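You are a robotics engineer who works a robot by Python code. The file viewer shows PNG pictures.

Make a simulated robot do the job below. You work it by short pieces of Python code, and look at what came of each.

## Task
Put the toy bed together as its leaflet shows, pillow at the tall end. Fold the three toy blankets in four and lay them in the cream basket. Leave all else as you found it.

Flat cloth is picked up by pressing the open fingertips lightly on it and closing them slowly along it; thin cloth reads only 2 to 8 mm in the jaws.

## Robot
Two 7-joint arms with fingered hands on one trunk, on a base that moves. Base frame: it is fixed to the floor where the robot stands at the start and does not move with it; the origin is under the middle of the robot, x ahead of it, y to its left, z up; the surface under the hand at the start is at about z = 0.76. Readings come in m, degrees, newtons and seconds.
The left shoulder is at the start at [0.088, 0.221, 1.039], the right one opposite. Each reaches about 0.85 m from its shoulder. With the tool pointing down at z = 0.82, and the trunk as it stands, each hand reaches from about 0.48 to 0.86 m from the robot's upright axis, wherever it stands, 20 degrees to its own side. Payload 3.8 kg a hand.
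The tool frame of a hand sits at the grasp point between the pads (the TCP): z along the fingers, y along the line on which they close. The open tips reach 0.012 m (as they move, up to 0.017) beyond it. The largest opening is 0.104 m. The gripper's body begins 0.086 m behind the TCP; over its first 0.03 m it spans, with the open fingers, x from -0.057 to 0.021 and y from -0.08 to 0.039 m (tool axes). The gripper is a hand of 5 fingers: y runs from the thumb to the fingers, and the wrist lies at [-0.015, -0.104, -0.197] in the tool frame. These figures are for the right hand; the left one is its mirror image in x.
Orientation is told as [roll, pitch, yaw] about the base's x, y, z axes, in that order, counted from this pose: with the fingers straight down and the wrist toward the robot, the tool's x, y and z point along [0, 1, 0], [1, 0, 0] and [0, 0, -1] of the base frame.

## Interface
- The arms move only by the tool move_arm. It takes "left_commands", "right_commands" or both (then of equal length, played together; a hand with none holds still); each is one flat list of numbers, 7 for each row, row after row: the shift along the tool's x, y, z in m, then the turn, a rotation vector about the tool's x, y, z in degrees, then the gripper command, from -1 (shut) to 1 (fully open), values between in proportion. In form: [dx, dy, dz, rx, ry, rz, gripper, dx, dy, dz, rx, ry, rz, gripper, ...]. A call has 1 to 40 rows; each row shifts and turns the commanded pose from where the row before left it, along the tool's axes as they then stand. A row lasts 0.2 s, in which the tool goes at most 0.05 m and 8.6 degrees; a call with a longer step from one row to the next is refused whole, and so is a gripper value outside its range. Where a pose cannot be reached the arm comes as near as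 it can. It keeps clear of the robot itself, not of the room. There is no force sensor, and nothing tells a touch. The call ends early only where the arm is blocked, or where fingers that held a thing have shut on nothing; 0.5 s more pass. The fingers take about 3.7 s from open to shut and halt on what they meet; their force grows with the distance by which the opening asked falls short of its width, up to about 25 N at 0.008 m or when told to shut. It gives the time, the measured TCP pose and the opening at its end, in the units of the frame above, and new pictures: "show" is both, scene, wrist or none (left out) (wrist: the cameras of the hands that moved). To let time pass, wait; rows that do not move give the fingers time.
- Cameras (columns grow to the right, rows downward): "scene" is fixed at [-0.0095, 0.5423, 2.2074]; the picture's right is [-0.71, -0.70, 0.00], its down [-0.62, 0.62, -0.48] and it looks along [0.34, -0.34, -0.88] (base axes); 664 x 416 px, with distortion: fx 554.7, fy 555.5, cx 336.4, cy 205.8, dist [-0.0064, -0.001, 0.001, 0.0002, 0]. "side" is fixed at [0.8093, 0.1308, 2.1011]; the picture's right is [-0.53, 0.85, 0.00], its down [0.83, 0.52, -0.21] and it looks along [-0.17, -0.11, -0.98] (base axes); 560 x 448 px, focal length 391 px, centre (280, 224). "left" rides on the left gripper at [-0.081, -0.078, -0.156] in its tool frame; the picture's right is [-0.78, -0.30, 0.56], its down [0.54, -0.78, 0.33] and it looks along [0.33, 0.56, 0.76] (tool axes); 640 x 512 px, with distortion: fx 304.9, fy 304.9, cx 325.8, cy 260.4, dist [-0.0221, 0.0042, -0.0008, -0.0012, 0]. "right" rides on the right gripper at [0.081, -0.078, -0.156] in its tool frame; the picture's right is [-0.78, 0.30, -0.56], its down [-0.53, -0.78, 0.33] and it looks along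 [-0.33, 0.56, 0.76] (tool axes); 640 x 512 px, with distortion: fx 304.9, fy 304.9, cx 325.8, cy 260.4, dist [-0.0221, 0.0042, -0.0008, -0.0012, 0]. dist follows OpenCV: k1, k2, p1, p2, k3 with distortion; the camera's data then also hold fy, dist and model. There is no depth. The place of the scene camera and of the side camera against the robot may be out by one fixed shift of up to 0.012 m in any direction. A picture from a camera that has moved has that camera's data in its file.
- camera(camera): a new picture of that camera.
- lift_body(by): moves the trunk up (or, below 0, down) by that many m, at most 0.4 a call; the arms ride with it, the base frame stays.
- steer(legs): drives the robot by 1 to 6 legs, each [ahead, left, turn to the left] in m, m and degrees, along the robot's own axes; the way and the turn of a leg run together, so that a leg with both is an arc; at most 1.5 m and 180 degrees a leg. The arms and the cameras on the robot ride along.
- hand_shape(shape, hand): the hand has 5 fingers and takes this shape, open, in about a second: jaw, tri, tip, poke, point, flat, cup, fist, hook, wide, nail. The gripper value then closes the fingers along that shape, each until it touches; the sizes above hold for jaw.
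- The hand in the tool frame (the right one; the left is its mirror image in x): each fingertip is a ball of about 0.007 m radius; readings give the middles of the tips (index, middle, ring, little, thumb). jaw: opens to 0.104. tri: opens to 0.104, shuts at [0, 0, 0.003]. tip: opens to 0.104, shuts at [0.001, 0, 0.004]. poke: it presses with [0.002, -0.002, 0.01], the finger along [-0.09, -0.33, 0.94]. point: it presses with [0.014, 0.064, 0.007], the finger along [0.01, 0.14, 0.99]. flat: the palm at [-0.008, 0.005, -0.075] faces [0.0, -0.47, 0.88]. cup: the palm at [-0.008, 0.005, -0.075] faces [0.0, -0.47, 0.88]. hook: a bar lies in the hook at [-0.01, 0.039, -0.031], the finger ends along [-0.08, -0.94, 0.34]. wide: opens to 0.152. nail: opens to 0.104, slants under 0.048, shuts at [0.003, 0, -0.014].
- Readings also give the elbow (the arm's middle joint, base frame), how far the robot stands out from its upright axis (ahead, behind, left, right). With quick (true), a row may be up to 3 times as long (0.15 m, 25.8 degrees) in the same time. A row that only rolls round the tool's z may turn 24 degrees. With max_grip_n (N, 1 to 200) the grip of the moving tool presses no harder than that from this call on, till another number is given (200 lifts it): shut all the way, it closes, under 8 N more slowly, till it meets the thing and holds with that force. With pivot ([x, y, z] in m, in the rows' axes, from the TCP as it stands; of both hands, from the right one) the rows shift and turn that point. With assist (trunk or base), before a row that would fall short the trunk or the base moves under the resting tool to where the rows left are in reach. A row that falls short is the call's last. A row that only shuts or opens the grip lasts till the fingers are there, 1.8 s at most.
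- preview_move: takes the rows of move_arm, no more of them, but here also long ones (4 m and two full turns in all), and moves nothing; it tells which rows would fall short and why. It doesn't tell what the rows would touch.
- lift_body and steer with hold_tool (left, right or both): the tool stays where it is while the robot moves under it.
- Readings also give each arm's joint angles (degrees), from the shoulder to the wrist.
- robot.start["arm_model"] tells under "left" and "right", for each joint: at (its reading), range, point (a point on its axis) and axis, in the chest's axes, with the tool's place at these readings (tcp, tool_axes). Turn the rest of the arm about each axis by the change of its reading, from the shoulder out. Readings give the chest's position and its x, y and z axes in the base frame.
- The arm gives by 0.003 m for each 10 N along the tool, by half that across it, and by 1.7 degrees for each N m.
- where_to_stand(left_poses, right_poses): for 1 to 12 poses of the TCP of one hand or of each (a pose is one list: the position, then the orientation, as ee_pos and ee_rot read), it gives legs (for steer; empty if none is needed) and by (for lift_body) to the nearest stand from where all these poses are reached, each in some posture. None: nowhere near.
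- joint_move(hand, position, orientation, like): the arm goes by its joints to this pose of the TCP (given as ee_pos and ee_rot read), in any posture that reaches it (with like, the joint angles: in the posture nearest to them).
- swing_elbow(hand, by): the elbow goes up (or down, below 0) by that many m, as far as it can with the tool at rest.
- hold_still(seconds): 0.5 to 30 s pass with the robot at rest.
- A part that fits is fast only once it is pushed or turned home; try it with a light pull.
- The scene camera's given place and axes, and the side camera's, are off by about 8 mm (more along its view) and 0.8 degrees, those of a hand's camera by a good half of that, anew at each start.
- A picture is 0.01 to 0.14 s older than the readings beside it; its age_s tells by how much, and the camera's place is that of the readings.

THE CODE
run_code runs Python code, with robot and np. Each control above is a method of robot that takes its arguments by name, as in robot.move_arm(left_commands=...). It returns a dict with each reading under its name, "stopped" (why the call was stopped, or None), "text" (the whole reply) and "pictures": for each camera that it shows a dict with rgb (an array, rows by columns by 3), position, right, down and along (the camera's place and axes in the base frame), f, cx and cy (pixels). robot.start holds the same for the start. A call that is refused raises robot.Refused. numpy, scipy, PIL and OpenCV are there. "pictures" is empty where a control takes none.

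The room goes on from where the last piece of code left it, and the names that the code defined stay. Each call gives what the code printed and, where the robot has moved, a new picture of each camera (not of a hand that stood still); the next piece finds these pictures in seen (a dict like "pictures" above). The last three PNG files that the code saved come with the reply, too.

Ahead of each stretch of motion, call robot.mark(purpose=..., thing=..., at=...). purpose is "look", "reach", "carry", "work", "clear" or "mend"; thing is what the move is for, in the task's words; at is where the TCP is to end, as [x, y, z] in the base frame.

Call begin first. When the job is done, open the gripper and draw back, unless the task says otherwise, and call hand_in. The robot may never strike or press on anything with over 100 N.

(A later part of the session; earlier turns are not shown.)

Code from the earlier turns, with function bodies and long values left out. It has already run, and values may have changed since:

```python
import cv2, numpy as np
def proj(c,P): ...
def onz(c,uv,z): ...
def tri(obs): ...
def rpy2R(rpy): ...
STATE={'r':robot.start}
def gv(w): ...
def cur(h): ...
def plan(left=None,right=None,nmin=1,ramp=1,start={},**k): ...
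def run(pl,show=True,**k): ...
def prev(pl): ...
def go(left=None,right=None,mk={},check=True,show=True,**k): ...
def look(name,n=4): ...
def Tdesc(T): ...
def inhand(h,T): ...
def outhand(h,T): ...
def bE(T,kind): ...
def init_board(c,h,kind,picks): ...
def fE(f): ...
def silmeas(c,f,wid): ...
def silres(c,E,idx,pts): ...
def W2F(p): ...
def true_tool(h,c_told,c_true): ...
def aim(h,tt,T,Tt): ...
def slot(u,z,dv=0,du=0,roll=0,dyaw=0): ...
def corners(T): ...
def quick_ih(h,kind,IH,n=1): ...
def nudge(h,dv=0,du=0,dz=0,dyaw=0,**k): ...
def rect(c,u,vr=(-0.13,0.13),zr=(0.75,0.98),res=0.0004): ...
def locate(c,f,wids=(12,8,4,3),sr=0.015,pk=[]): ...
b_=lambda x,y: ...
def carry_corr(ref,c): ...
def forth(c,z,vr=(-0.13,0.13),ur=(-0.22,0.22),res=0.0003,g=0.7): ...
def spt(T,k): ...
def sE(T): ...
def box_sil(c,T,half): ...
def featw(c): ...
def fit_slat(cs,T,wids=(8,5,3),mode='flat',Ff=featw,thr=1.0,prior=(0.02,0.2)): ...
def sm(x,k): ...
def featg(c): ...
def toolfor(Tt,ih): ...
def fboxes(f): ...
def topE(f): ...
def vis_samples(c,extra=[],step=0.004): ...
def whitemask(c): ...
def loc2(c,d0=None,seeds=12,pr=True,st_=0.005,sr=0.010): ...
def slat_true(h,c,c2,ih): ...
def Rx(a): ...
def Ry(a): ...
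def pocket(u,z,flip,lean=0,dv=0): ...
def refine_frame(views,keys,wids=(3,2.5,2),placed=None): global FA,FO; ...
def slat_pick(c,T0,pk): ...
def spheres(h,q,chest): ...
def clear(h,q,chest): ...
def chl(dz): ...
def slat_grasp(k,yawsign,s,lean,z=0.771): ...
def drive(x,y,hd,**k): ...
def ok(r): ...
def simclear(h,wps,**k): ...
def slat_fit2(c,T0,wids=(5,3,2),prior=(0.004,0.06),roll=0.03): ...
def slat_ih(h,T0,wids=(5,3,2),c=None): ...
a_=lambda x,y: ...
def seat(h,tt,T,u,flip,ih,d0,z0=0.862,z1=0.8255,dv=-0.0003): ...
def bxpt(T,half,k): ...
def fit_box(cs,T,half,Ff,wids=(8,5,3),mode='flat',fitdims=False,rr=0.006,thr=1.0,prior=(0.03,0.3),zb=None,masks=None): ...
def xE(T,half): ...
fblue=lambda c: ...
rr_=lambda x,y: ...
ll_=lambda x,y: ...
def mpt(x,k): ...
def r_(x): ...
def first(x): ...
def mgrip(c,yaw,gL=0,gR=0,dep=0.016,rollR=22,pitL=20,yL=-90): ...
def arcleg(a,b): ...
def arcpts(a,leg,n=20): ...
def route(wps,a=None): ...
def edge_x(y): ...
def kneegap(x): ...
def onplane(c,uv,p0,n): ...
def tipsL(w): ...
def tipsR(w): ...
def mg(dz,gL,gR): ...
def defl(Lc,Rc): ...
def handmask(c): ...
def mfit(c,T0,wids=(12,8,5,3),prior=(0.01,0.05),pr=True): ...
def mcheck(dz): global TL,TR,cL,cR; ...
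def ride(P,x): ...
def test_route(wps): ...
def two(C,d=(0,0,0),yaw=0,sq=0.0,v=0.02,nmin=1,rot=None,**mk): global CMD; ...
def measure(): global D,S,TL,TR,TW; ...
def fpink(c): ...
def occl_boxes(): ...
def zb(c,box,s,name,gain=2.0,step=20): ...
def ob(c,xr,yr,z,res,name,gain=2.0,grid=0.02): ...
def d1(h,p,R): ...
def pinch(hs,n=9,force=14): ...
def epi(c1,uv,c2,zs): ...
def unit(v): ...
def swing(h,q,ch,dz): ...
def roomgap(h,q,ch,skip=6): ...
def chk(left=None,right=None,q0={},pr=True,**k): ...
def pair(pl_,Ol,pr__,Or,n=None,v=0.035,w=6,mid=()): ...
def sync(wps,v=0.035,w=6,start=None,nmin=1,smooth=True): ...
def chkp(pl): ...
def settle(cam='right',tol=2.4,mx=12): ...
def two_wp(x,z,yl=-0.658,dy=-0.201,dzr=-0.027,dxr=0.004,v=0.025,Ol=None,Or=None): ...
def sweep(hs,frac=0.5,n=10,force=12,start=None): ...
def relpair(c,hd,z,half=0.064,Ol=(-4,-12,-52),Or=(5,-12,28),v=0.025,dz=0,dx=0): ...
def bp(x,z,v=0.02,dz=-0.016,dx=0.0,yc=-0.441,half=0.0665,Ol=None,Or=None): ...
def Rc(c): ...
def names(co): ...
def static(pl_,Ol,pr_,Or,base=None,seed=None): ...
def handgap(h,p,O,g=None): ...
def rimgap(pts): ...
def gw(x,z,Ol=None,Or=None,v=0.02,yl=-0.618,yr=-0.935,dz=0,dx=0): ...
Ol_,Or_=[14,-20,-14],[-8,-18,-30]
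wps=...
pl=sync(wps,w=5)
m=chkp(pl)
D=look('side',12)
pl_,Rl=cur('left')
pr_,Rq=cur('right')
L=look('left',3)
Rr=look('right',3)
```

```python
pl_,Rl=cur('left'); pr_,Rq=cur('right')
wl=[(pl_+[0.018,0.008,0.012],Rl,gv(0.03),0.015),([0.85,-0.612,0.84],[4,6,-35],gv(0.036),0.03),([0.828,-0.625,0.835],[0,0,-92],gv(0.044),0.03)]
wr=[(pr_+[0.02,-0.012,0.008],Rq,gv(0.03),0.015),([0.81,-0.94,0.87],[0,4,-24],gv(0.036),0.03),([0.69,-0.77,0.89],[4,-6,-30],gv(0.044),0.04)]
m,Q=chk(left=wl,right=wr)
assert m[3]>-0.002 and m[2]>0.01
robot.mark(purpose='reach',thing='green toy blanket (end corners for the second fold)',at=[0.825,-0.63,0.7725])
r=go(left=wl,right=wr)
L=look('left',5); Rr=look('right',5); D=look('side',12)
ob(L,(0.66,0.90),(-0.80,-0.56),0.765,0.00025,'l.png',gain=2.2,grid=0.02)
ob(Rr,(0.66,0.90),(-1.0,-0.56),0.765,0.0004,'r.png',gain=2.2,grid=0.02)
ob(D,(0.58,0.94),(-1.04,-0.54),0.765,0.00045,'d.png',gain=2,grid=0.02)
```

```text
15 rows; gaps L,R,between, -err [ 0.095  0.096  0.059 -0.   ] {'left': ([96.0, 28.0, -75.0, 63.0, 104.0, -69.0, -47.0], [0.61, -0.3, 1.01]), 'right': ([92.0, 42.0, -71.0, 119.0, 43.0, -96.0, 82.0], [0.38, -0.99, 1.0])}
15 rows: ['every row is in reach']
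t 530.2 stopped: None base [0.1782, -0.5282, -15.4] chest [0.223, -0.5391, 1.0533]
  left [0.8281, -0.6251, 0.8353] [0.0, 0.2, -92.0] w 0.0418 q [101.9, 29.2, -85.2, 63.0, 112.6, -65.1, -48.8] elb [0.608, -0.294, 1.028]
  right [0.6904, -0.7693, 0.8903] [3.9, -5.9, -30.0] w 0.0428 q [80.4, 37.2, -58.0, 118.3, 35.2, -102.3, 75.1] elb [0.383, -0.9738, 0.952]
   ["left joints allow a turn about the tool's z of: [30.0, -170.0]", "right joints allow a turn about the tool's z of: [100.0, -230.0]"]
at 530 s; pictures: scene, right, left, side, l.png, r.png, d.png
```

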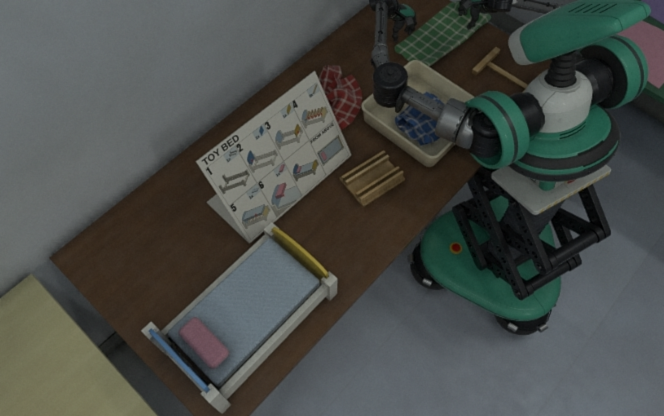

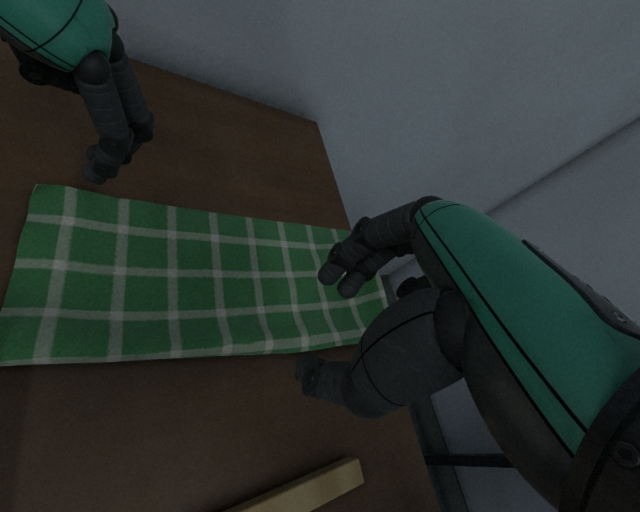

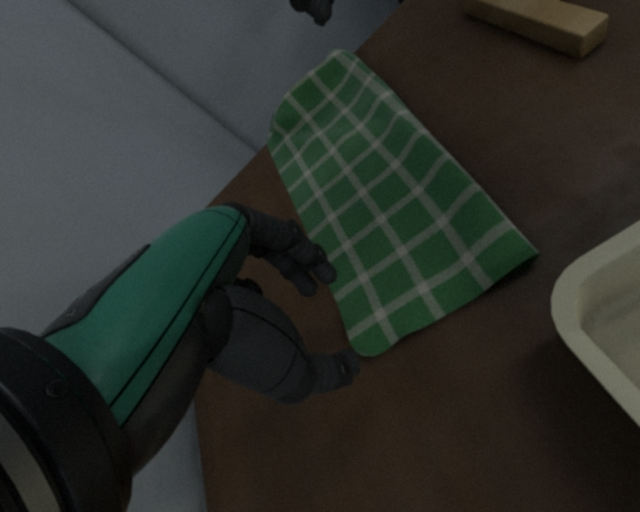

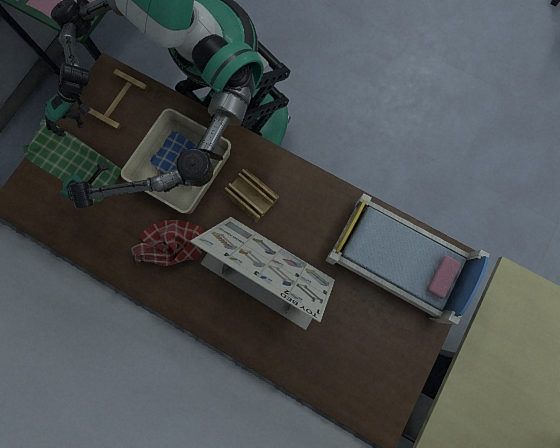

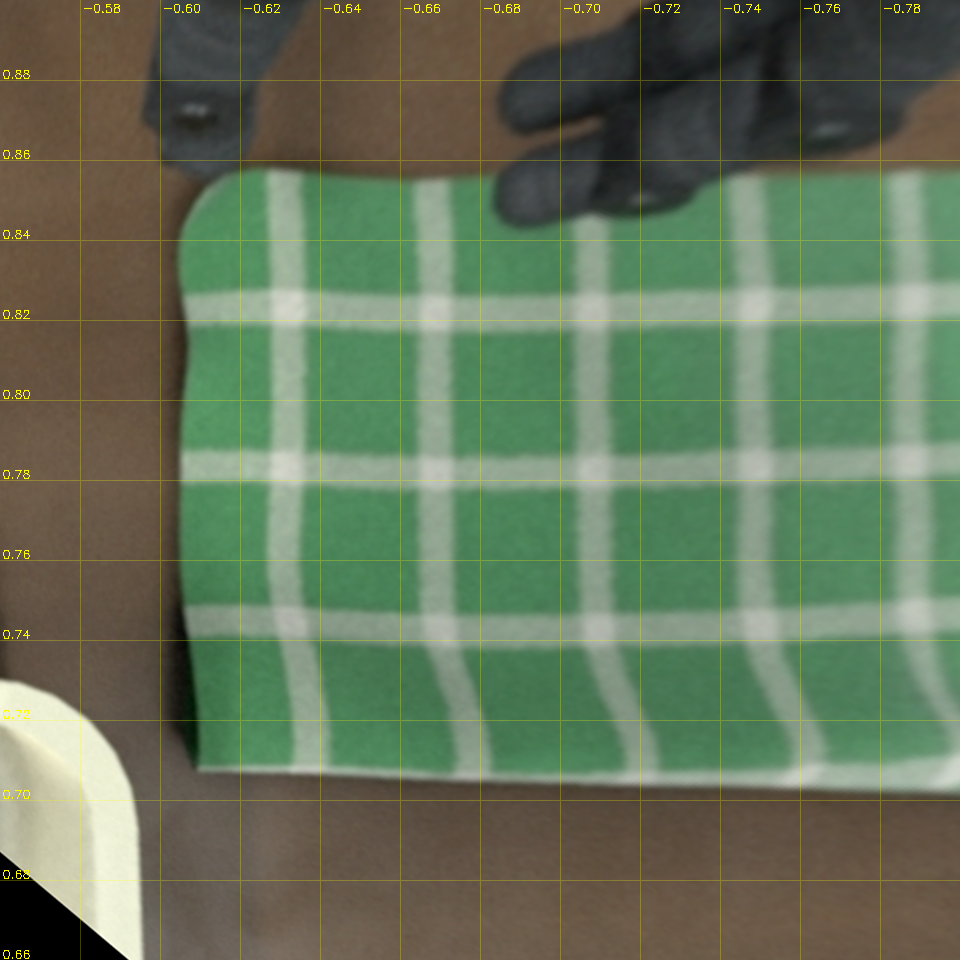

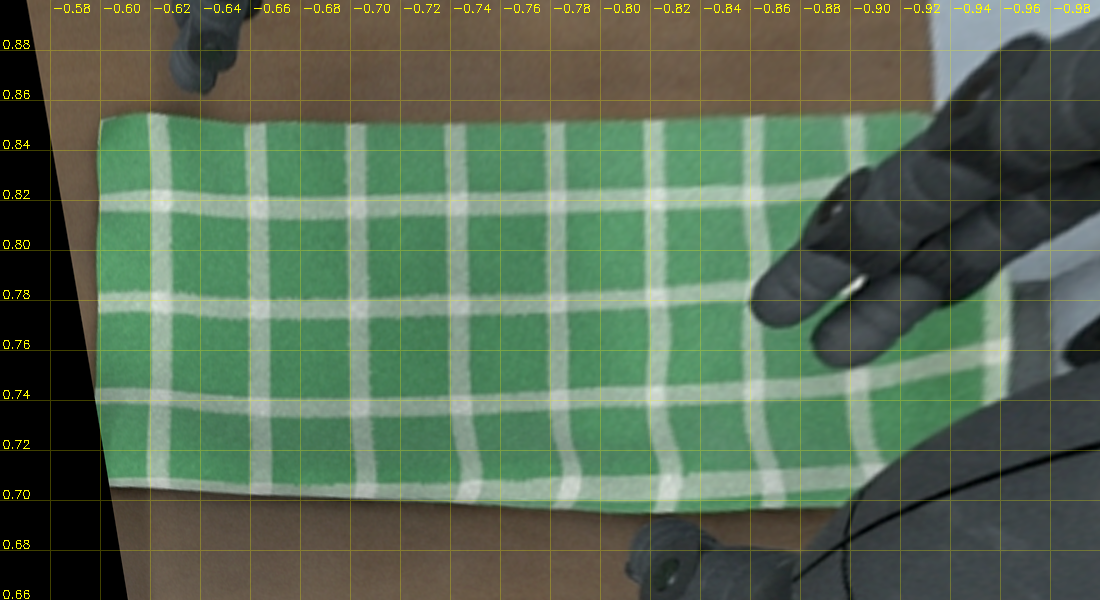

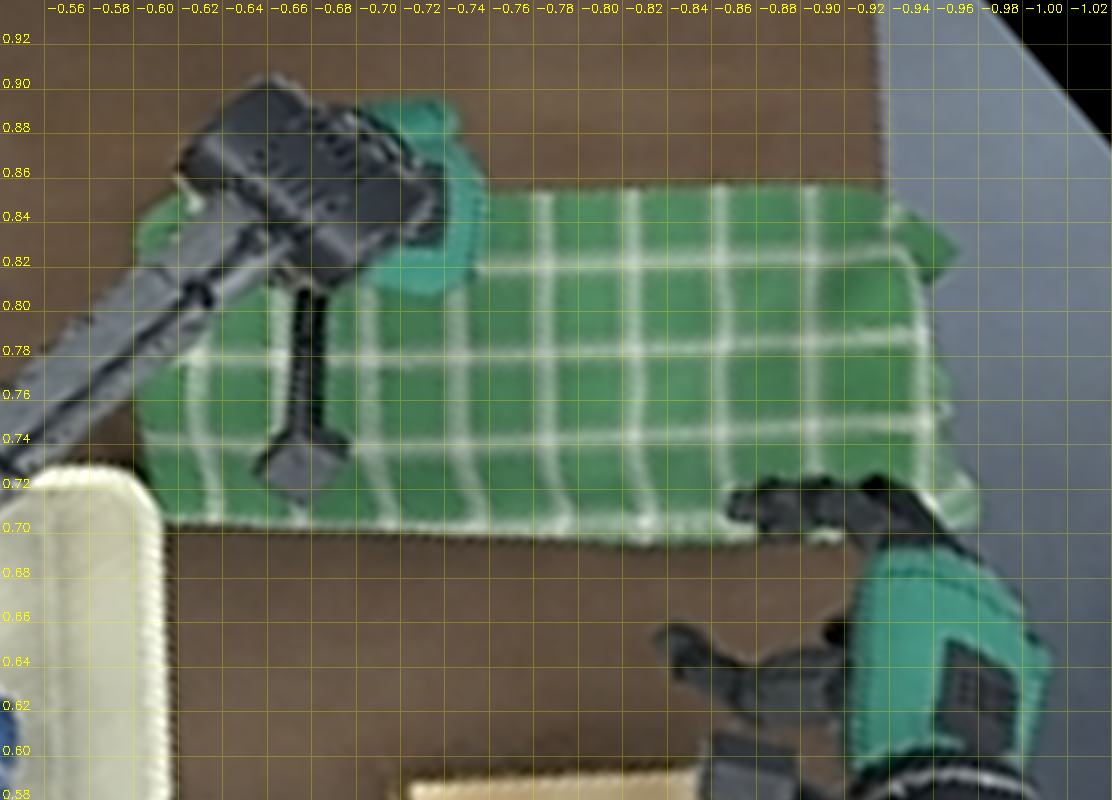

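```python
seed={'left':STATE['r']['left_joint angles'],'right':[96,5,-91,75,50,-100,115]}
for Ol in([0,-20,-100],[0,-30,-100],[-8,-28,-105],[0,-35,-95]):
  for Or in([0,0,-75],[4,0,-62],[6,0,-50]):
    print(Ol,Or,'rim %.3f'%rimgap(handgap('right',np.array([0.765,-0.625,0.768]),Or)),end=' '); static([0.866,-0.648,0.785],Ol,[0.765,-0.625,0.768],Or,seed=seed)
```

```text
[0, -20, -100] [0, 0, -75] rim 0.014 gapL 0.065 gapR 0.049 between -0.019 (np.int64(-6), np.int64(-6)) [0. 0.] [ 91.  12. -69.  22. 126. -75. -88.] [  97.  -10.  -93.   55.   54. -105.  123.]
[0, -20, -100] [4, 0, -62] rim 0.011 gapL 0.065 gapR 0.048 between -0.017 (np.int64(-6), np.int64(-6)) [0. 0.] [ 91.  12. -69.  22. 126. -75. -88.] [ 97.  -1. -93.  71.  49. -99. 119.]
[0, -20, -100] [6, 0, -50] rim 0.011 gapL 0.065 gapR 0.047 between 0.004 (np.int64(-6), np.int64(-6)) [0. 0.] [ 91.  12. -69.  22. 126. -75. -88.] [ 97.   5. -94.  80.  46. -93. 113.]
[0, -30, -100] [0, 0, -75] rim 0.014 gapL 0.039 gapR 0.049 between 0.009 (np.int64(-6), np.int64(-6)) [0.001 0.   ] [ 89.   7. -45.  11. 114. -81. -96.] [  97.  -10.  -93.   55.   54. -105.  123.]
[0, -30, -100] [4, 0, -62] rim 0.011 gapL 0.039 gapR 0.048 between 0.011 (np.int64(-6), np.int64(-6)) [0.001 0.   ] [ 89.   7. -45.  11. 114. -81. -96.] [ 97.  -1. -93.  71.  49. -99. 119.]
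[0, -30, -100] [6, 0, -50] rim 0.011 gapL 0.039 gapR 0.047 between 0.026 (np.int64(-6), np.int64(-6)) [0.001 0.   ] [ 89.   7. -45.  11. 114. -81. -96.] [ 97.   5. -94.  80.  46. -93. 113.]
[-8, -28, -105] [0, 0, -75] rim 0.014 gapL 0.052 gapR 0.049 between 0.002 (np.int64(-6), np.int64(-6)) [0.031 0.   ] [ 93.   4. -58.   4. 123. -89. -96.] [  97.  -10.  -93.   55.   54. -105.  123.]
[-8, -28, -105] [4, 0, -62] rim 0.011 gapL 0.052 gapR 0.048 between -0.000 (np.int64(-6), np.int64(-6)) [0.031 0.   ] [ 93.   4. -58.   4. 123. -89. -96.] [ 97.  -1. -93.  71.  49. -99. 119.]
[-8, -28, -105] [6, 0, -50] rim 0.011 gapL 0.052 gapR 0.047 between 0.014 (np.int64(-6), np.int64(-6)) [0.031 0.   ] [ 93.   4. -58.   4. 123. -89. -96.] [ 97.   5. -94.  80.  46. -93. 113.]
[0, -35, -95] [0, 0, -75] rim 0.014 gapL 0.020 gapR 0.049 between 0.023 (np.int64(-6), np.int64(-6)) [0. 0.] [ 82.  19. -59.  33. 133. -69. -91.] [  97.  -10.  -93.   55.   54. -105.  123.]
[0, -35, -95] [4, 0, -62] rim 0.011 gapL 0.020 gapR 0.048 between 0.021 (np.int64(-6), np.int64(-6)) [0. 0.] [ 82.  19. -59.  33. 133. -69. -91.] [ 97.  -1. -93.  71.  49. -99. 119.]
[0, -35, -95] [6, 0, -50] rim 0.011 gapL 0.020 gapR 0.047 between 0.031 (np.int64(-6), np.int64(-6)) [0. 0.] [ 82.  19. -59.  33. 133. -69. -91.] [ 97.   5. -94.  80.  46. -93. 113.]
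at 530 s; pictures: none, as the robot has not moved
```

```python
for dx_,dy_ in((0.015,-0.02),(0.022,-0.018),(0.01,-0.025)):
  for Ol in([0,-32,-98],[0,-36,-95]):
    for Or in([2,0,-75],[4,0,-68]):
        pr0=np.array([0.705+dx_*1.1+0.02,-0.606+dy_+0.003-0.021,0.768]); pr1=pr0+rpy2R(Or)[:,1]*0.018; pl1=[0.828+dx_,-0.648+dy_,0.786]
        print(dx_,dy_,Ol,Or,'rim %.3f'%rimgap(handgap('right',pr0,Or)),end=' '); static(pl1,Ol,pr0,Or,seed=seed); print(' '*48,end=''); static(pl1,Ol,pr1,Or,seed=seed)
```

```text
0.015 -0.02 [0, -32, -98] [2, 0, -75] rim 0.014 gapL 0.032 gapR 0.049 between 0.015 (np.int64(-6), np.int64(-6)) [0. 0.] [ 82.  20. -62.  41. 131. -66. -86.] [  98.   -1.  -93.   70.   54. -107.  129.]
                                                gapL 0.032 gapR 0.049 between 0.027 (np.int64(-6), np.int64(-6)) [0. 0.] [ 82.  20. -62.  41. 131. -66. -86.] [  98.    1.  -93.   71.   54. -106.  128.]
0.015 -0.02 [0, -32, -98] [4, 0, -68] rim 0.013 gapL 0.032 gapR 0.048 between 0.014 (np.int64(-6), np.int64(-6)) [0. 0.] [ 82.  20. -62.  41. 131. -66. -86.] [  98.    3.  -94.   77.   51. -104.  127.]
                                                gapL 0.032 gapR 0.048 between 0.024 (np.int64(-6), np.int64(-6)) [0. 0.] [ 82.  20. -62.  41. 131. -66. -86.] [  98.    5.  -94.   77.   51. -103.  125.]
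0.015 -0.02 [0, -36, -95] [2, 0, -75] rim 0.014 gapL 0.018 gapR 0.049 between 0.026 (np.int64(-6), np.int64(-6)) [0. 0.] [ 78.  23. -60.  46. 133. -62. -87.] [  98.   -1.  -93.   70.   54. -107.  129.]
                                                gapL 0.018 gapR 0.049 between 0.029 (np.int64(-5), np.int64(-6)) [0. 0.] [ 78.  23. -60.  46. 133. -62. -87.] [  98.    1.  -93.   71.   54. -106.  128.]
0.015 -0.02 [0, -36, -95] [4, 0, -68] rim 0.013 gapL 0.018 gapR 0.048 between 0.024 (np.int64(-6), np.int64(-6)) [0. 0.] [ 78.  23. -60.  46. 133. -62. -87.] [  98.    3.  -94.   77.   51. -104.  127.]
                                                gapL 0.018 gapR 0.048 between 0.034 (np.int64(-6), np.int64(-6)) [0. 0.] [ 78.  23. -60.  46. 133. -62. -87.] [  98.    5.  -94.   77.   51. -103.  125.]
0.022 -0.018 [0, -32, -98] [2, 0, -75] rim 0.015 gapL 0.032 gapR 0.049 between 0.015 (np.int64(-6), np.int64(-6)) [0. 0.] [ 83.  18. -62.  36. 131. -68. -88.] [  98.   -3.  -93.   67.   54. -106.  128.]
                                                gapL 0.032 gapR 0.049 between 0.027 (np.int64(-6), np.int64(-6)) [0. 0.] [ 83.  18. -62.  36. 131. -68. -88.] [  98.   -0.  -93.   68.   53. -106.  126.]
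0.022 -0.018 [0, -32, -98] [4, 0, -68] rim 0.014 gapL 0.032 gapR 0.048 between 0.014 (np.int64(-6), np.int64(-6)) [0. 0.] [ 83.  18. -62.  36. 131. -68. -88.] [  97.    1.  -94.   74.   51. -103.  125.]
                                                gapL 0.032 gapR 0.048 between 0.024 (np.int64(-6), np.int64(-6)) [0. 0.] [ 83.  18. -62.  36. 131. -68. -88.] [  98.    3.  -93.   74.   51. -102.  124.]
0.022 -0.018 [0, -36, -95] [2, 0, -75] rim 0.015 gapL 0.018 gapR 0.049 between 0.026 (np.int64(-6), np.int64(-6)) [0. 0.] [ 79.  21. -59.  42. 133. -64. -88.] [  98.   -3.  -93.   67.   54. -106.  128.]
                                                gapL 0.018 gapR 0.049 between 0.028 (np.int64(-5), np.int64(-6)) [0. 0.] [ 79.  21. -59.  42. 133. -64. -88.] [  98.   -0.  -93.   68.   53. -106.  126.]
0.022 -0.018 [0, -36, -95] [4, 0, -68] rim 0.014 gapL 0.018 gapR 0.048 between 0.024 (np.int64(-6), np.int64(-6)) [0. 0.] [ 79.  21. -59.  42. 133. -64. -88.] [  97.    1.  -94.   74.   51. -103.  125.]
                                                gapL 0.018 gapR 0.048 between 0.034 (np.int64(-6), np.int64(-6)) [0. 0.] [ 79.  21. -59.  42. 133. -64. -88.] [  98.    3.  -93.   74.   51. -102.  124.]
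0.01 -0.025 [0, -32, -98] [2, 0, -75] rim 0.015 gapL 0.030 gapR 0.049 between 0.015 (np.int64(-6), np.int64(-6)) [0. 0.] [ 81.  21. -63.  43. 131. -65. -85.] [  98.    0.  -94.   73.   55. -108.  130.]
                                                gapL 0.030 gapR 0.049 between 0.027 (np.int64(-6), np.int64(-6)) [0. 0.] [ 81.  21. -63.  43. 131. -65. -85.] [  98.    3.  -94.   73.   54. -107.  129.]
0.01 -0.025 [0, -32, -98] [4, 0, -68] rim 0.015 gapL 0.030 gapR 0.048 between 0.014 (np.int64(-6), np.int64(-6)) [0. 0.] [ 81.  21. -63.  43. 131. -65. -85.] [  98.    4.  -94.   79.   51. -104.  127.]
                                                gapL 0.030 gapR 0.049 between 0.024 (np.int64(-6), np.int64(-6)) [0. 0.] [ 81.  21. -63.  43. 131. -65. -85.] [  98.    6.  -94.   79.   51. -103.  126.]
0.01 -0.025 [0, -36, -95] [2, 0, -75] rim 0.015 gapL 0.017 gapR 0.049 between 0.026 (np.int64(-6), np.int64(-6)) [0. 0.] [ 78.  23. -60.  48. 132. -61. -86.] [  98.    0.  -94.   73.   55. -108.  130.]
                                                gapL 0.017 gapR 0.049 between 0.029 (np.int64(-5), np.int64(-6)) [0. 0.] [ 78.  23. -60.  48. 132. -61. -86.] [  98.    3.  -94.   73.   54. -107.  129.]
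0.01 -0.025 [0, -36, -95] [4, 0, -68] rim 0.015 gapL 0.017 gapR 0.048 between 0.024 (np.int64(-6), np.int64(-6)) [0. 0.] [ 78.  23. -60.  48. 132. -61. -86.] [  98.    4.  -94.   79.   51. -104.  127.]
                                                gapL 0.017 gapR 0.049 between 0.034 (np.int64(-6), np.int64(-6)) [0. 0.] [ 78.  23. -60.  48. 132. -61. -86.] [  98.    6.  -94.   79.   51. -103.  126.]
at 530 s; pictures: none, as the robot has not moved
```

```python
P=np.array([0.828,-0.6295,0.7725]); O=[0,0,-91]
wl=[(P+[0,0,0.018],O,gv(0.045),0.02),(P,O,gv(0.045),0.008)]
chk(left=wl)
r=go(left=wl,show=False); d1('left',P,rpy2R(O))
L=look('left',3); zb(L,(260,200,560,440),3,'l0.png',gain=2.2,step=20)
r=sweep('left',0.42,n=10,force=12); d1('left',P,rpy2R(O))
L=look('left',4); Rr=look('right',4)
zb(L,(260,200,560,440),3,'l.png',gain=2.2,step=20)
zb(Rr,(0,100,300,400),3,'r.png',gain=2.2,step=20)
```

```text
6 rows; gaps L,R,between, -err [ 0.072  0.074  0.116 -0.   ] {'left': ([92.0, 27.0, -79.0, 61.0, 105.0, -63.0, -50.0], [0.6, -0.3, 0.98])}
6 rows: ['every row is in reach']
left dp [-0.2 -0.5  2.4] dR [-0.2  0.1 -0.2] w 0.0439 tips [[-9.4, 28.4, 3.8], [0.5, -29.8, 2.9]]
left dp [ -0.8 -18.8   1.6] dR [ 0.1  0.1 -0.2] w 0.0112 tips [[-7.7, 9.9, 3.3], [-1.7, -6.8, 1.0]]
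at 535 s; pictures: scene, left, side, l0.png, l.png, r.png
```

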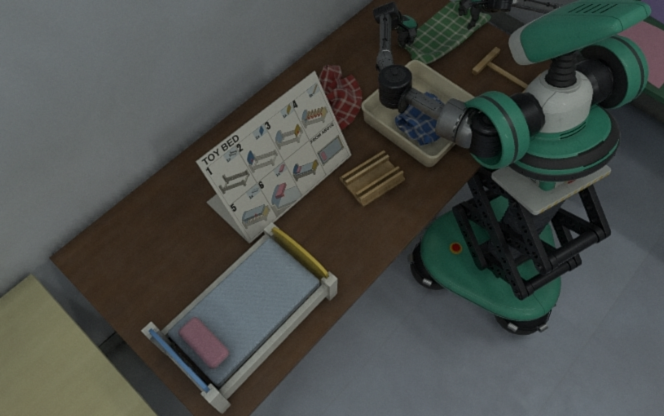

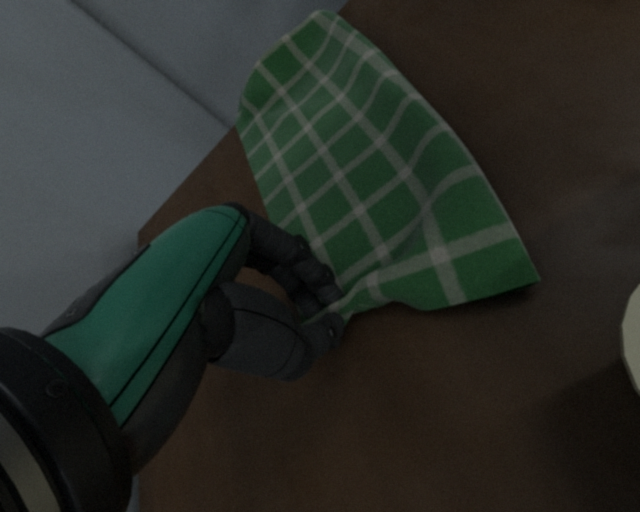

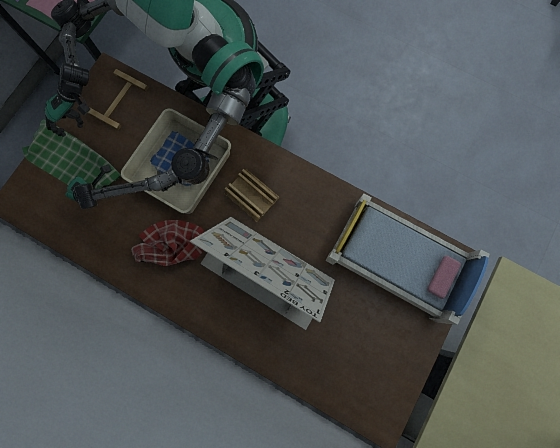

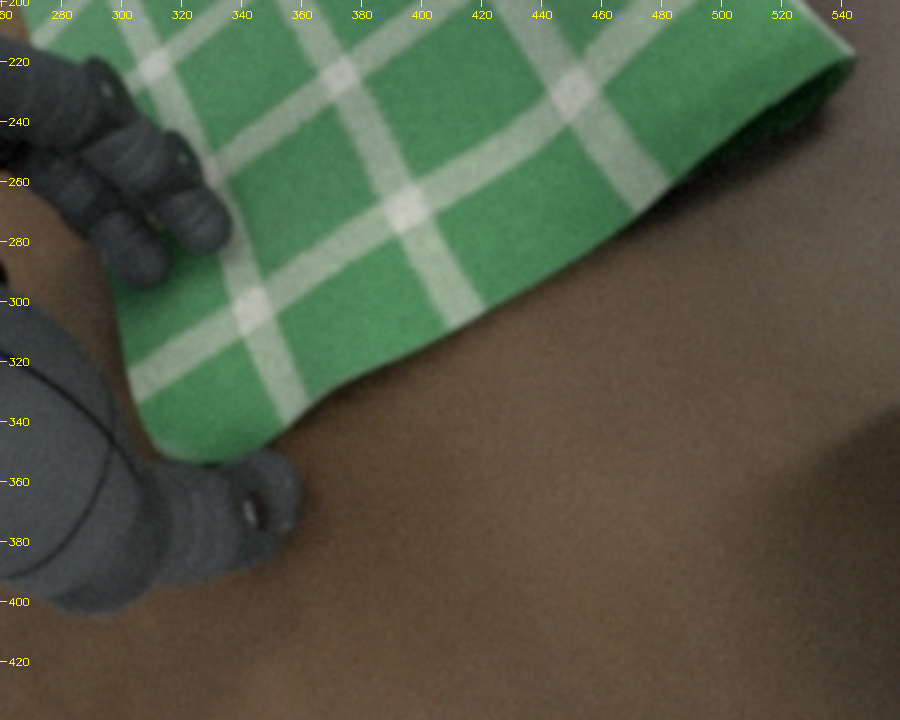

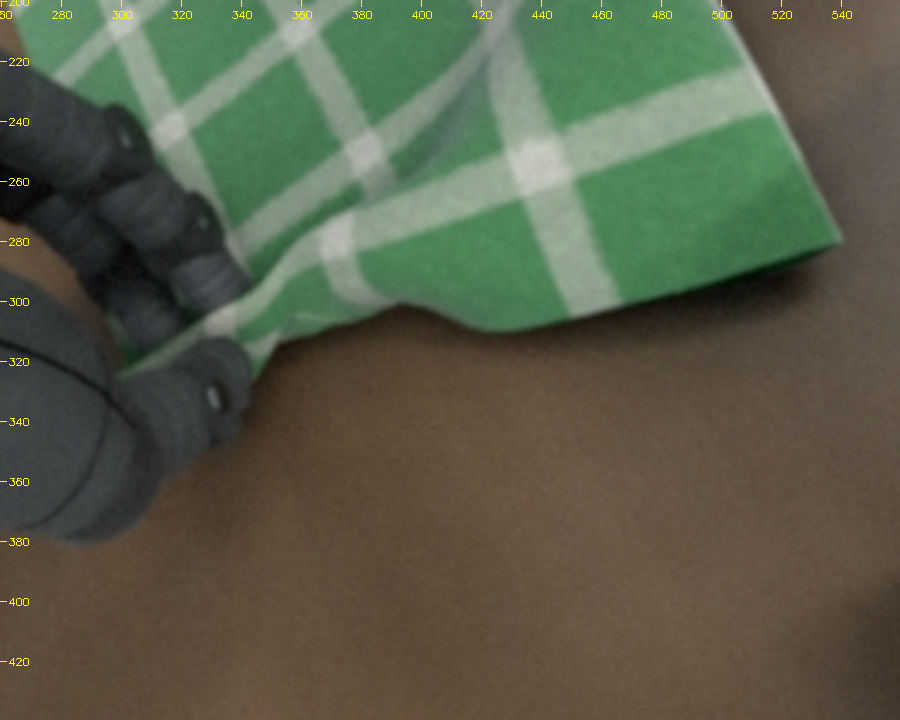

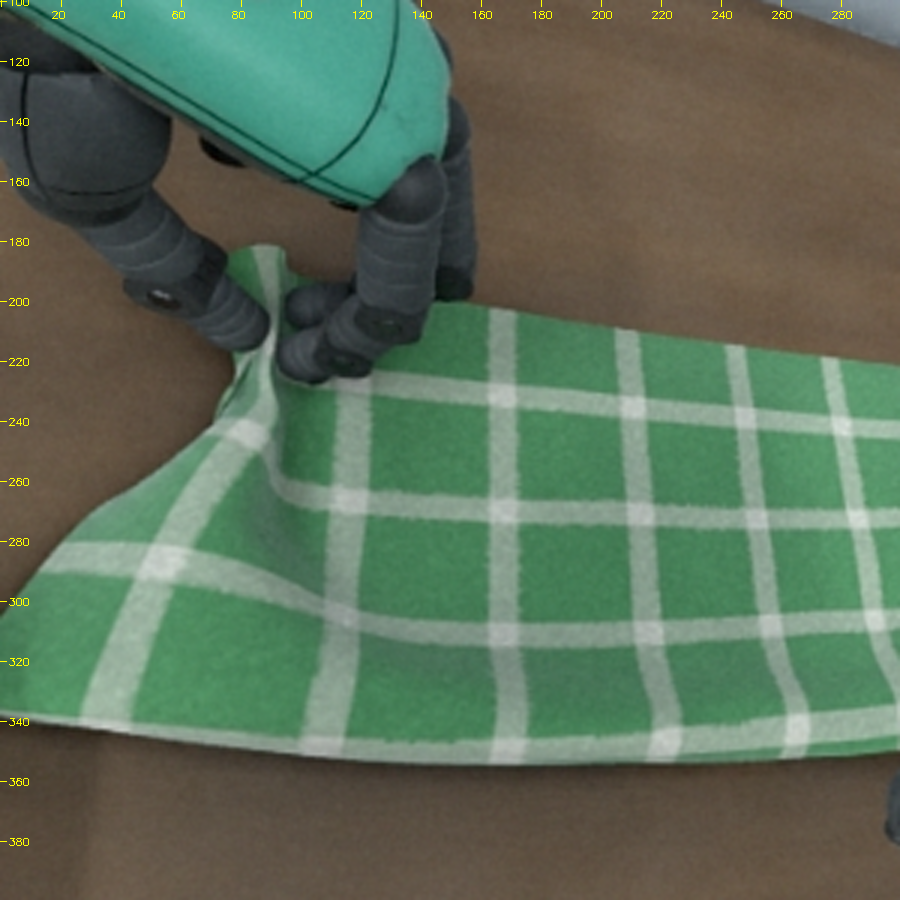

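```python
print('corner now',onz(L,(540,281),0.775).round(4))
wl=[([0.836,-0.655,0.78],[0,-12,-93],-1,0.01),([0.846,-0.666,0.786],[0,-33,-97],-1,0.01)]
wr=[([0.70,-0.70,0.87],[6,-2,-55],gv(0.045),0.03),([0.728,-0.655,0.825],[5,0,-72],gv(0.045),0.03)]
m,Q=chk(left=wl); m2,Q2=chk(right=wr,q0={'left':Q['left']})
assert min(m[2],m2[2])>0.008 and min(m[3],m2[3])>-0.002
robot.mark(purpose='reach',thing='green toy blanket (crease corner for the second fold)',at=[0.74,-0.645,0.768])
m,Q=chk(left=wl,right=wr); print(m)
assert m[2]>0.008
r=go(left=wl,right=wr)
L=look('left',4); Rr=look('right',4); D=look('side',10)
zb(L,(260,100,640,440),2.8,'l.png',gain=2.2,step=20)
zb(Rr,(100,160,440,460),3,'r.png',gain=2.2,step=20)
```

```text
corner now [ 0.7281 -0.601   0.775 ]
6 rows; gaps L,R,between, -err [ 0.023  0.074  0.13  -0.   ] {'left': ([78.0, 19.0, -52.0, 40.0, 122.0, -68.0, -85.0], [0.59, -0.33, 0.93])}
7 rows; gaps L,R,between, -err [ 0.023  0.084  0.074 -0.   ] {'right': ([108.0, 6.0, -96.0, 83.0, 63.0, -106.0, 132.0], [0.48, -0.84, 1.05])}
7 rows; gaps L,R,between, -err [ 0.022  0.084  0.074 -0.   ] {'left': ([78.0, 19.0, -51.0, 40.0, 121.0, -68.0, -85.0], [0.59, -0.34, 0.93]), 'right': ([108.0, 6.0, -96.0, 83.0, 63.0, -106.0, 132.0], [0.48, -0.84, 1.05])}
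[ 2.16819520e-02  8.35441704e-02  7.38954161e-02 -3.04311676e-08]
7 rows: ['every row is in reach']
t 536.6 stopped: None base [0.1781, -0.5282, -15.4] chest [0.2234, -0.539, 1.0526]
  left [0.8459, -0.6664, 0.784] [0.2, -33.2, -96.8] w 0.0086 q [81.7, 21.8, -64.4, 42.1, 134.3, -64.1, -87.3] elb [0.5928, -0.3239, 0.94]
  right [0.7294, -0.6558, 0.8249] [5.2, 0.0, -72.1] w 0.045 q [98.4, 5.9, -85.4, 83.0, 50.2, -113.7, 127.5] elb [0.483, -0.8401, 1.0069]
   ["left joints allow a turn about the tool's z of: [10.0, -50.0]", "right joints allow a turn about the tool's z of: [60.0, -240.0]"]
at 537 s; pictures: scene, right, left, side, l.png, r.png
```

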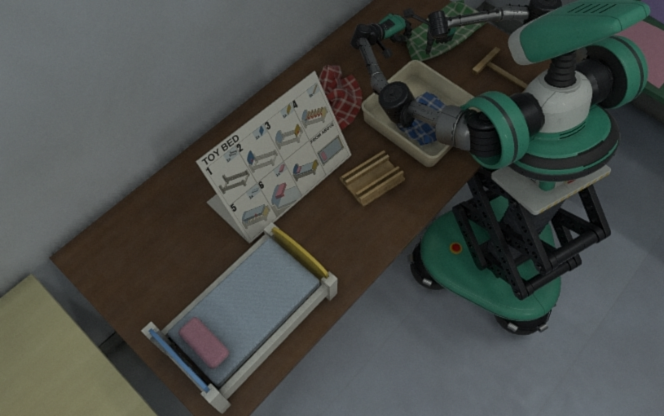

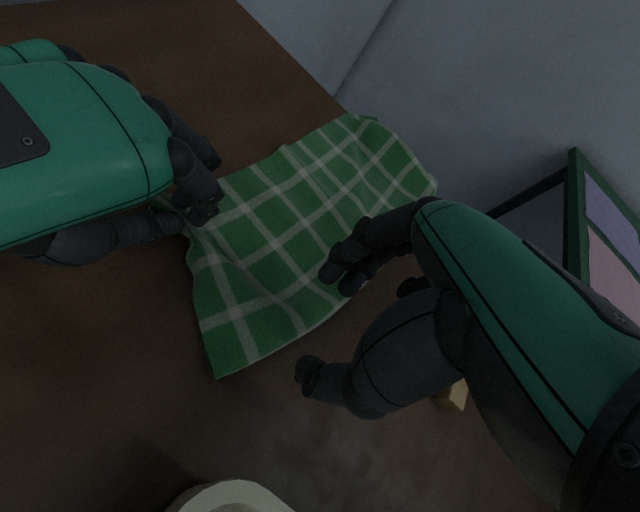

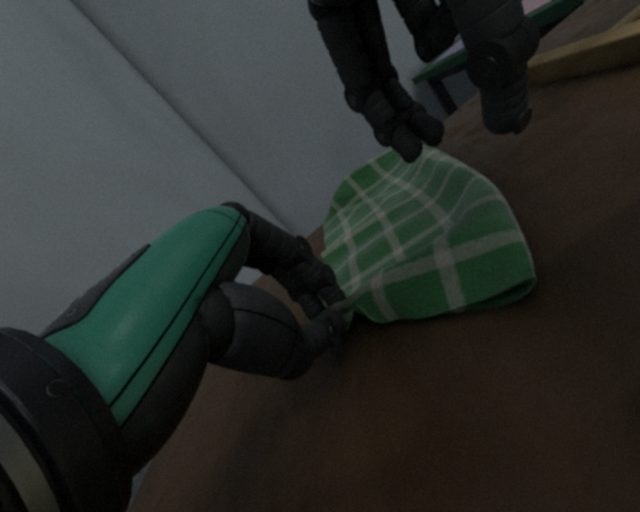

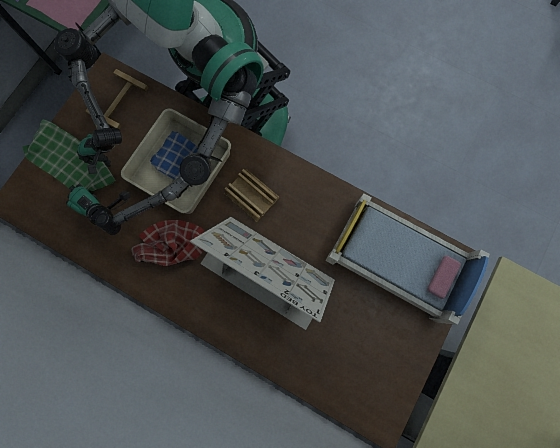

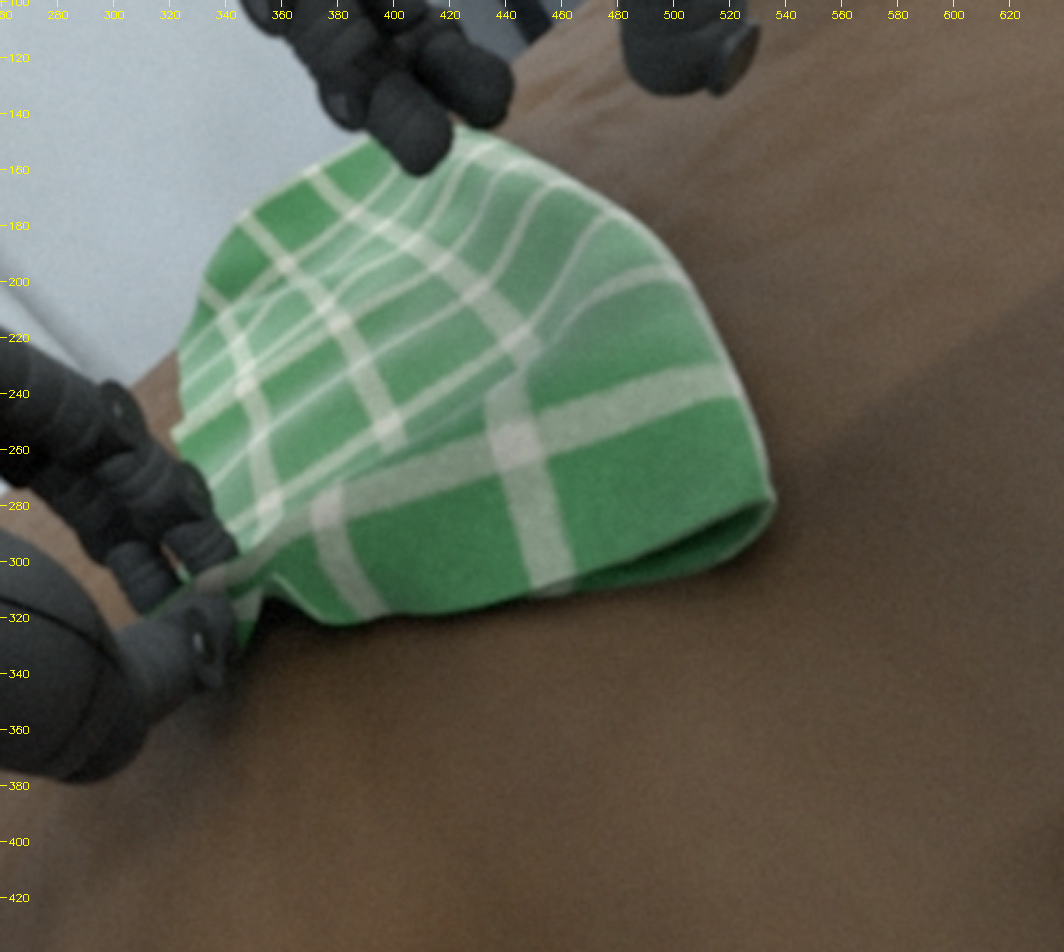

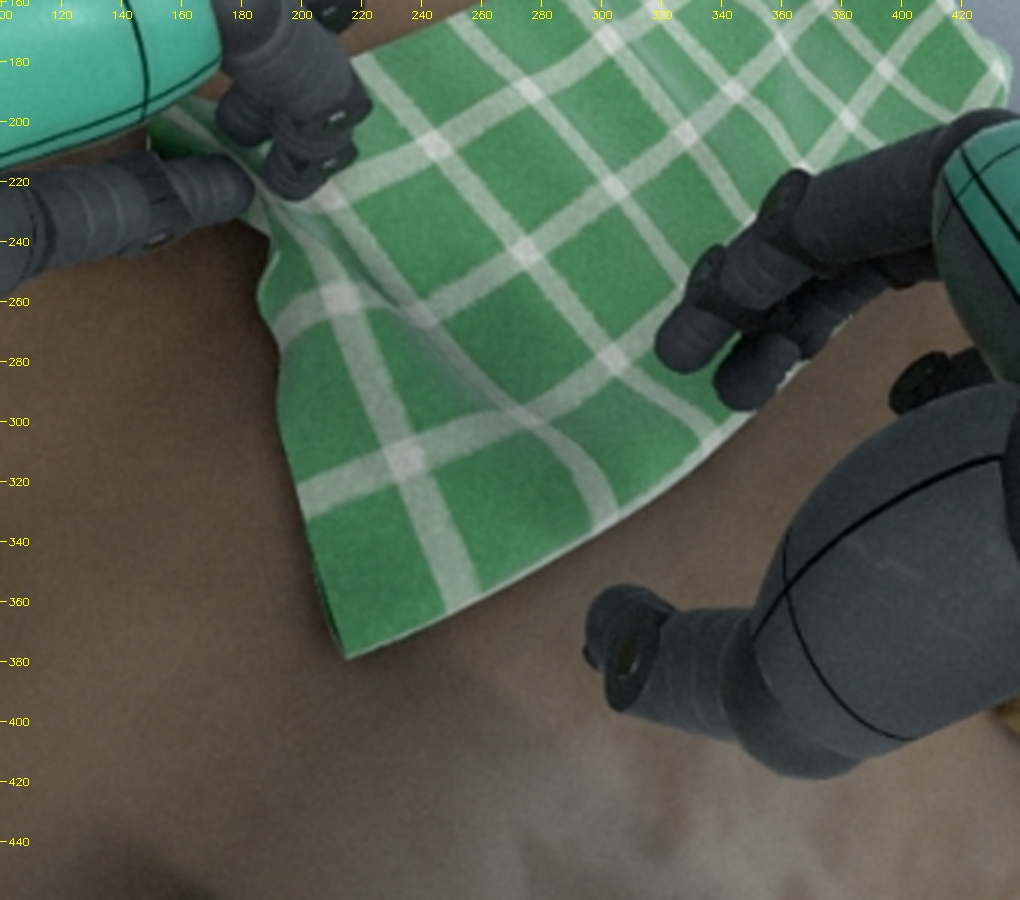

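```python
for n_,a,b in[('corner',(536,279),(215,379)),('s1crease',(520,236),(254,362)),('s2crease',(497,196),(301,335)),('edge1',(457,309),(200,326)),('x',(443,258),(235,313)),('x2',(377,282),(213,259))]:
    p,e=tri([(L,a),(Rr,b)]); print(n_,p.round(4),e,onz(Rr,b,p[2]).round(4))
pc,Rt=cur('right'); tips=np.array(STATE['r']['right_fingertips'])
for i in(0,1,4): p=pc+Rt@tips[i]; print(i,p.round(4),proj(Rr,p).round(1),proj(L,p).round(1))
ob(Rr,(0.68,0.90),(-0.78,-0.56),0.772,0.00025,'r.png',gain=2.2,grid=0.02)
```

```text
corner [ 0.7528 -0.5997  0.7771] [[10.4, -4.9], [-3.2, -5.1]] [ 0.7492 -0.5988  0.7771]
s1crease [ 0.7421 -0.6225  0.7801] [[10.0, -5.5], [-3.4, -5.5]] [ 0.738  -0.6214  0.7801]
s2crease [ 0.7296 -0.6582  0.7826] [[8.8, -5.6], [-3.6, -5.5]] [ 0.725  -0.6571  0.7826]
edge1 [ 0.7827 -0.6171  0.7706] [[6.2, -3.2], [-3.1, -3.4]] [ 0.7797 -0.6169  0.7706]
x [ 0.773  -0.6346  0.7855] [[6.5, -3.8], [-3.3, -4.0]] [ 0.7696 -0.6342  0.7855]
x2 [ 0.8083 -0.6495  0.7877] [[3.7, -2.2], [-2.6, -2.4]] [ 0.8059 -0.6495  0.7877]
0 [ 0.7461 -0.6823  0.8225] [[325.5 273.9]] [[423.2 145.8]]
1 [ 0.7316 -0.6869  0.8206] [[342.6 285.6]] [[443.8 130.7]]
4 [ 0.7206 -0.6267  0.8212] [[303.8 367.1]] [[529.7 111.6]]
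at 537 s; pictures: r.png
```

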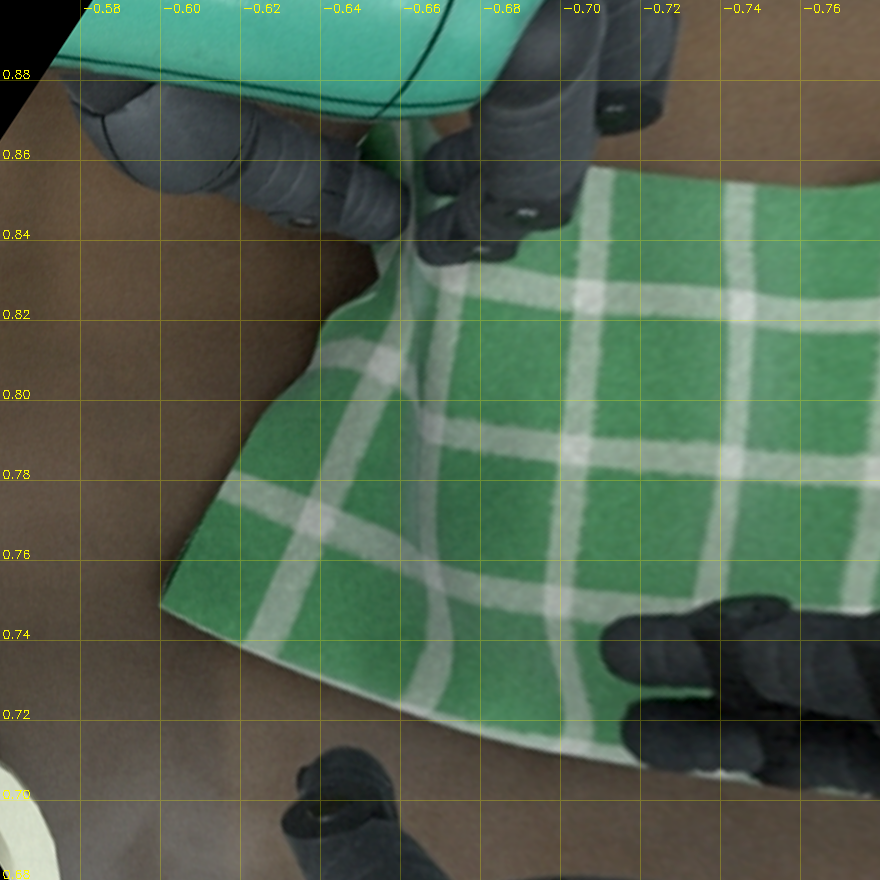

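```python
th=np.array([0.756,-0.5925])
for Or in([4,0,-70],[4,0,-78],[6,0,-85]):
    yv=rpy2R(Or)[:,1]; P=np.r_[th+yv[:2]*0.0305,0.768]; P1=P+yv*0.019
    print(Or,P.round(4),'rim %.3f'%rimgap(handgap('right',P,Or)))
    wr=[(P+[0,0,0.02],Or,gv(0.046),0.02),(P,Or,gv(0.046),0.008),(P1,Or,gv(0.046))]
    chk(right=wr); prev(plan(right=wr))
```

```text
[4, 0, -70] [ 0.7664 -0.6212  0.768 ] rim 0.009
8 rows; gaps L,R,between, -err [ 0.026  0.048  0.017 -0.   ] {'right': ([105.0, -4.0, -104.0, 65.0, 63.0, -96.0, 126.0], [0.49, -0.79, 1.03])}
8 rows: ['every row is in reach']
[4, 0, -78] [ 0.7623 -0.6223  0.768 ] rim 0.009
7 rows; gaps L,R,between, -err [ 0.026  0.048  0.019 -0.   ] {'right': ([105.0, -7.0, -104.0, 61.0, 66.0, -99.0, 132.0], [0.49, -0.78, 1.03])}
7 rows: ['every row is in reach']
[6, 0, -85] [ 0.7587 -0.6229  0.768 ] rim 0.008
7 rows; gaps L,R,between, -err [ 0.026  0.047  0.022 -0.   ] {'right': ([105.0, -7.0, -105.0, 61.0, 68.0, -101.0, 139.0], [0.49, -0.78, 1.03])}
7 rows: ['every row is in reach']
at 537 s; pictures: scene, side
```

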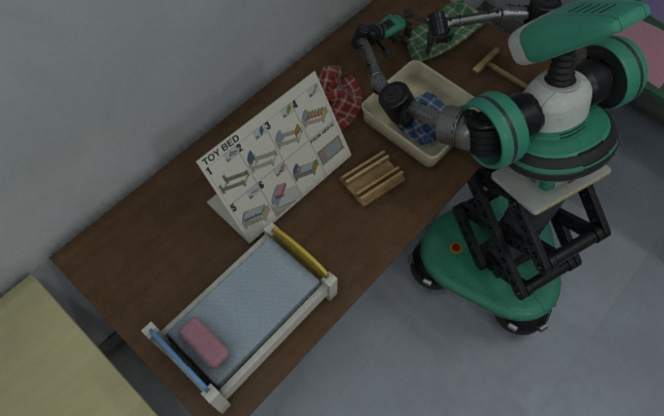

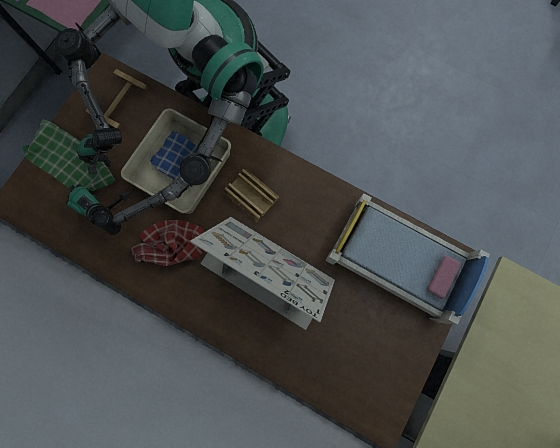

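```python
th=np.array([0.761,-0.595])
for Or in([0,0,-90],[3,0,-95],[0,0,-100],[3,0,-105]):
    yv=rpy2R(Or)[:,1]; P=np.r_[th+yv[:2]*0.0305,0.768]; P1=P+yv*0.019
    hp=handgap('right',P,Or); gs=[rimgap(hp[i:i+1]) for i in range(len(hp))]
    print(Or,P.round(4),'rim %.3f'%min(gs),np.argmin(gs),hp[np.argmin(gs)].round(3))
    wr=[(P+[0,0,0.02],Or,gv(0.046),0.02),(P,Or,gv(0.046),0.008),(P1,Or,gv(0.046))]
    chk(right=wr); prev(plan(right=wr))
```

```text
[0, 0, -90] [ 0.761  -0.6255  0.768 ] rim 0.020 8 [ 0.746 -0.573  0.828]
7 rows; gaps L,R,between, -err [ 0.026  0.05   0.003 -0.   ] {'right': ([104.0, -13.0, -105.0, 47.0, 72.0, -105.0, 133.0], [0.49, -0.74, 1.03])}
7 rows: ['every row is in reach']
[3, 0, -95] [ 0.7583 -0.6254  0.768 ] rim 0.017 0 [ 0.709 -0.601  0.825]
7 rows; gaps L,R,between, -err [ 0.026  0.048  0.008 -0.   ] {'right': ([103.0, -12.0, -103.0, 49.0, 71.0, -106.0, 141.0], [0.49, -0.75, 1.02])}
7 rows: ['every row is in reach']
[0, 0, -100] [ 0.7557 -0.625   0.768 ] rim 0.014 0 [ 0.712 -0.597  0.828]
8 rows; gaps L,R,between, -err [ 0.026  0.05  -0.001 -0.   ] {'right': ([100.0, -16.0, -99.0, 40.0, 69.0, -110.0, 139.0], [0.49, -0.73, 1.01])}
8 rows: ['every row is in reach']
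[3, 0, -105] [ 0.7531 -0.6245  0.768 ] rim 0.008 0 [ 0.709 -0.592  0.825]
9 rows; gaps L,R,between, -err [ 0.026  0.048  0.006 -0.   ] {'right': ([103.0, -16.0, -104.0, 43.0, 75.0, -109.0, 147.0], [0.49, -0.73, 1.02])}
9 rows: ['every row is in reach']
at 537 s; pictures: scene, side
```

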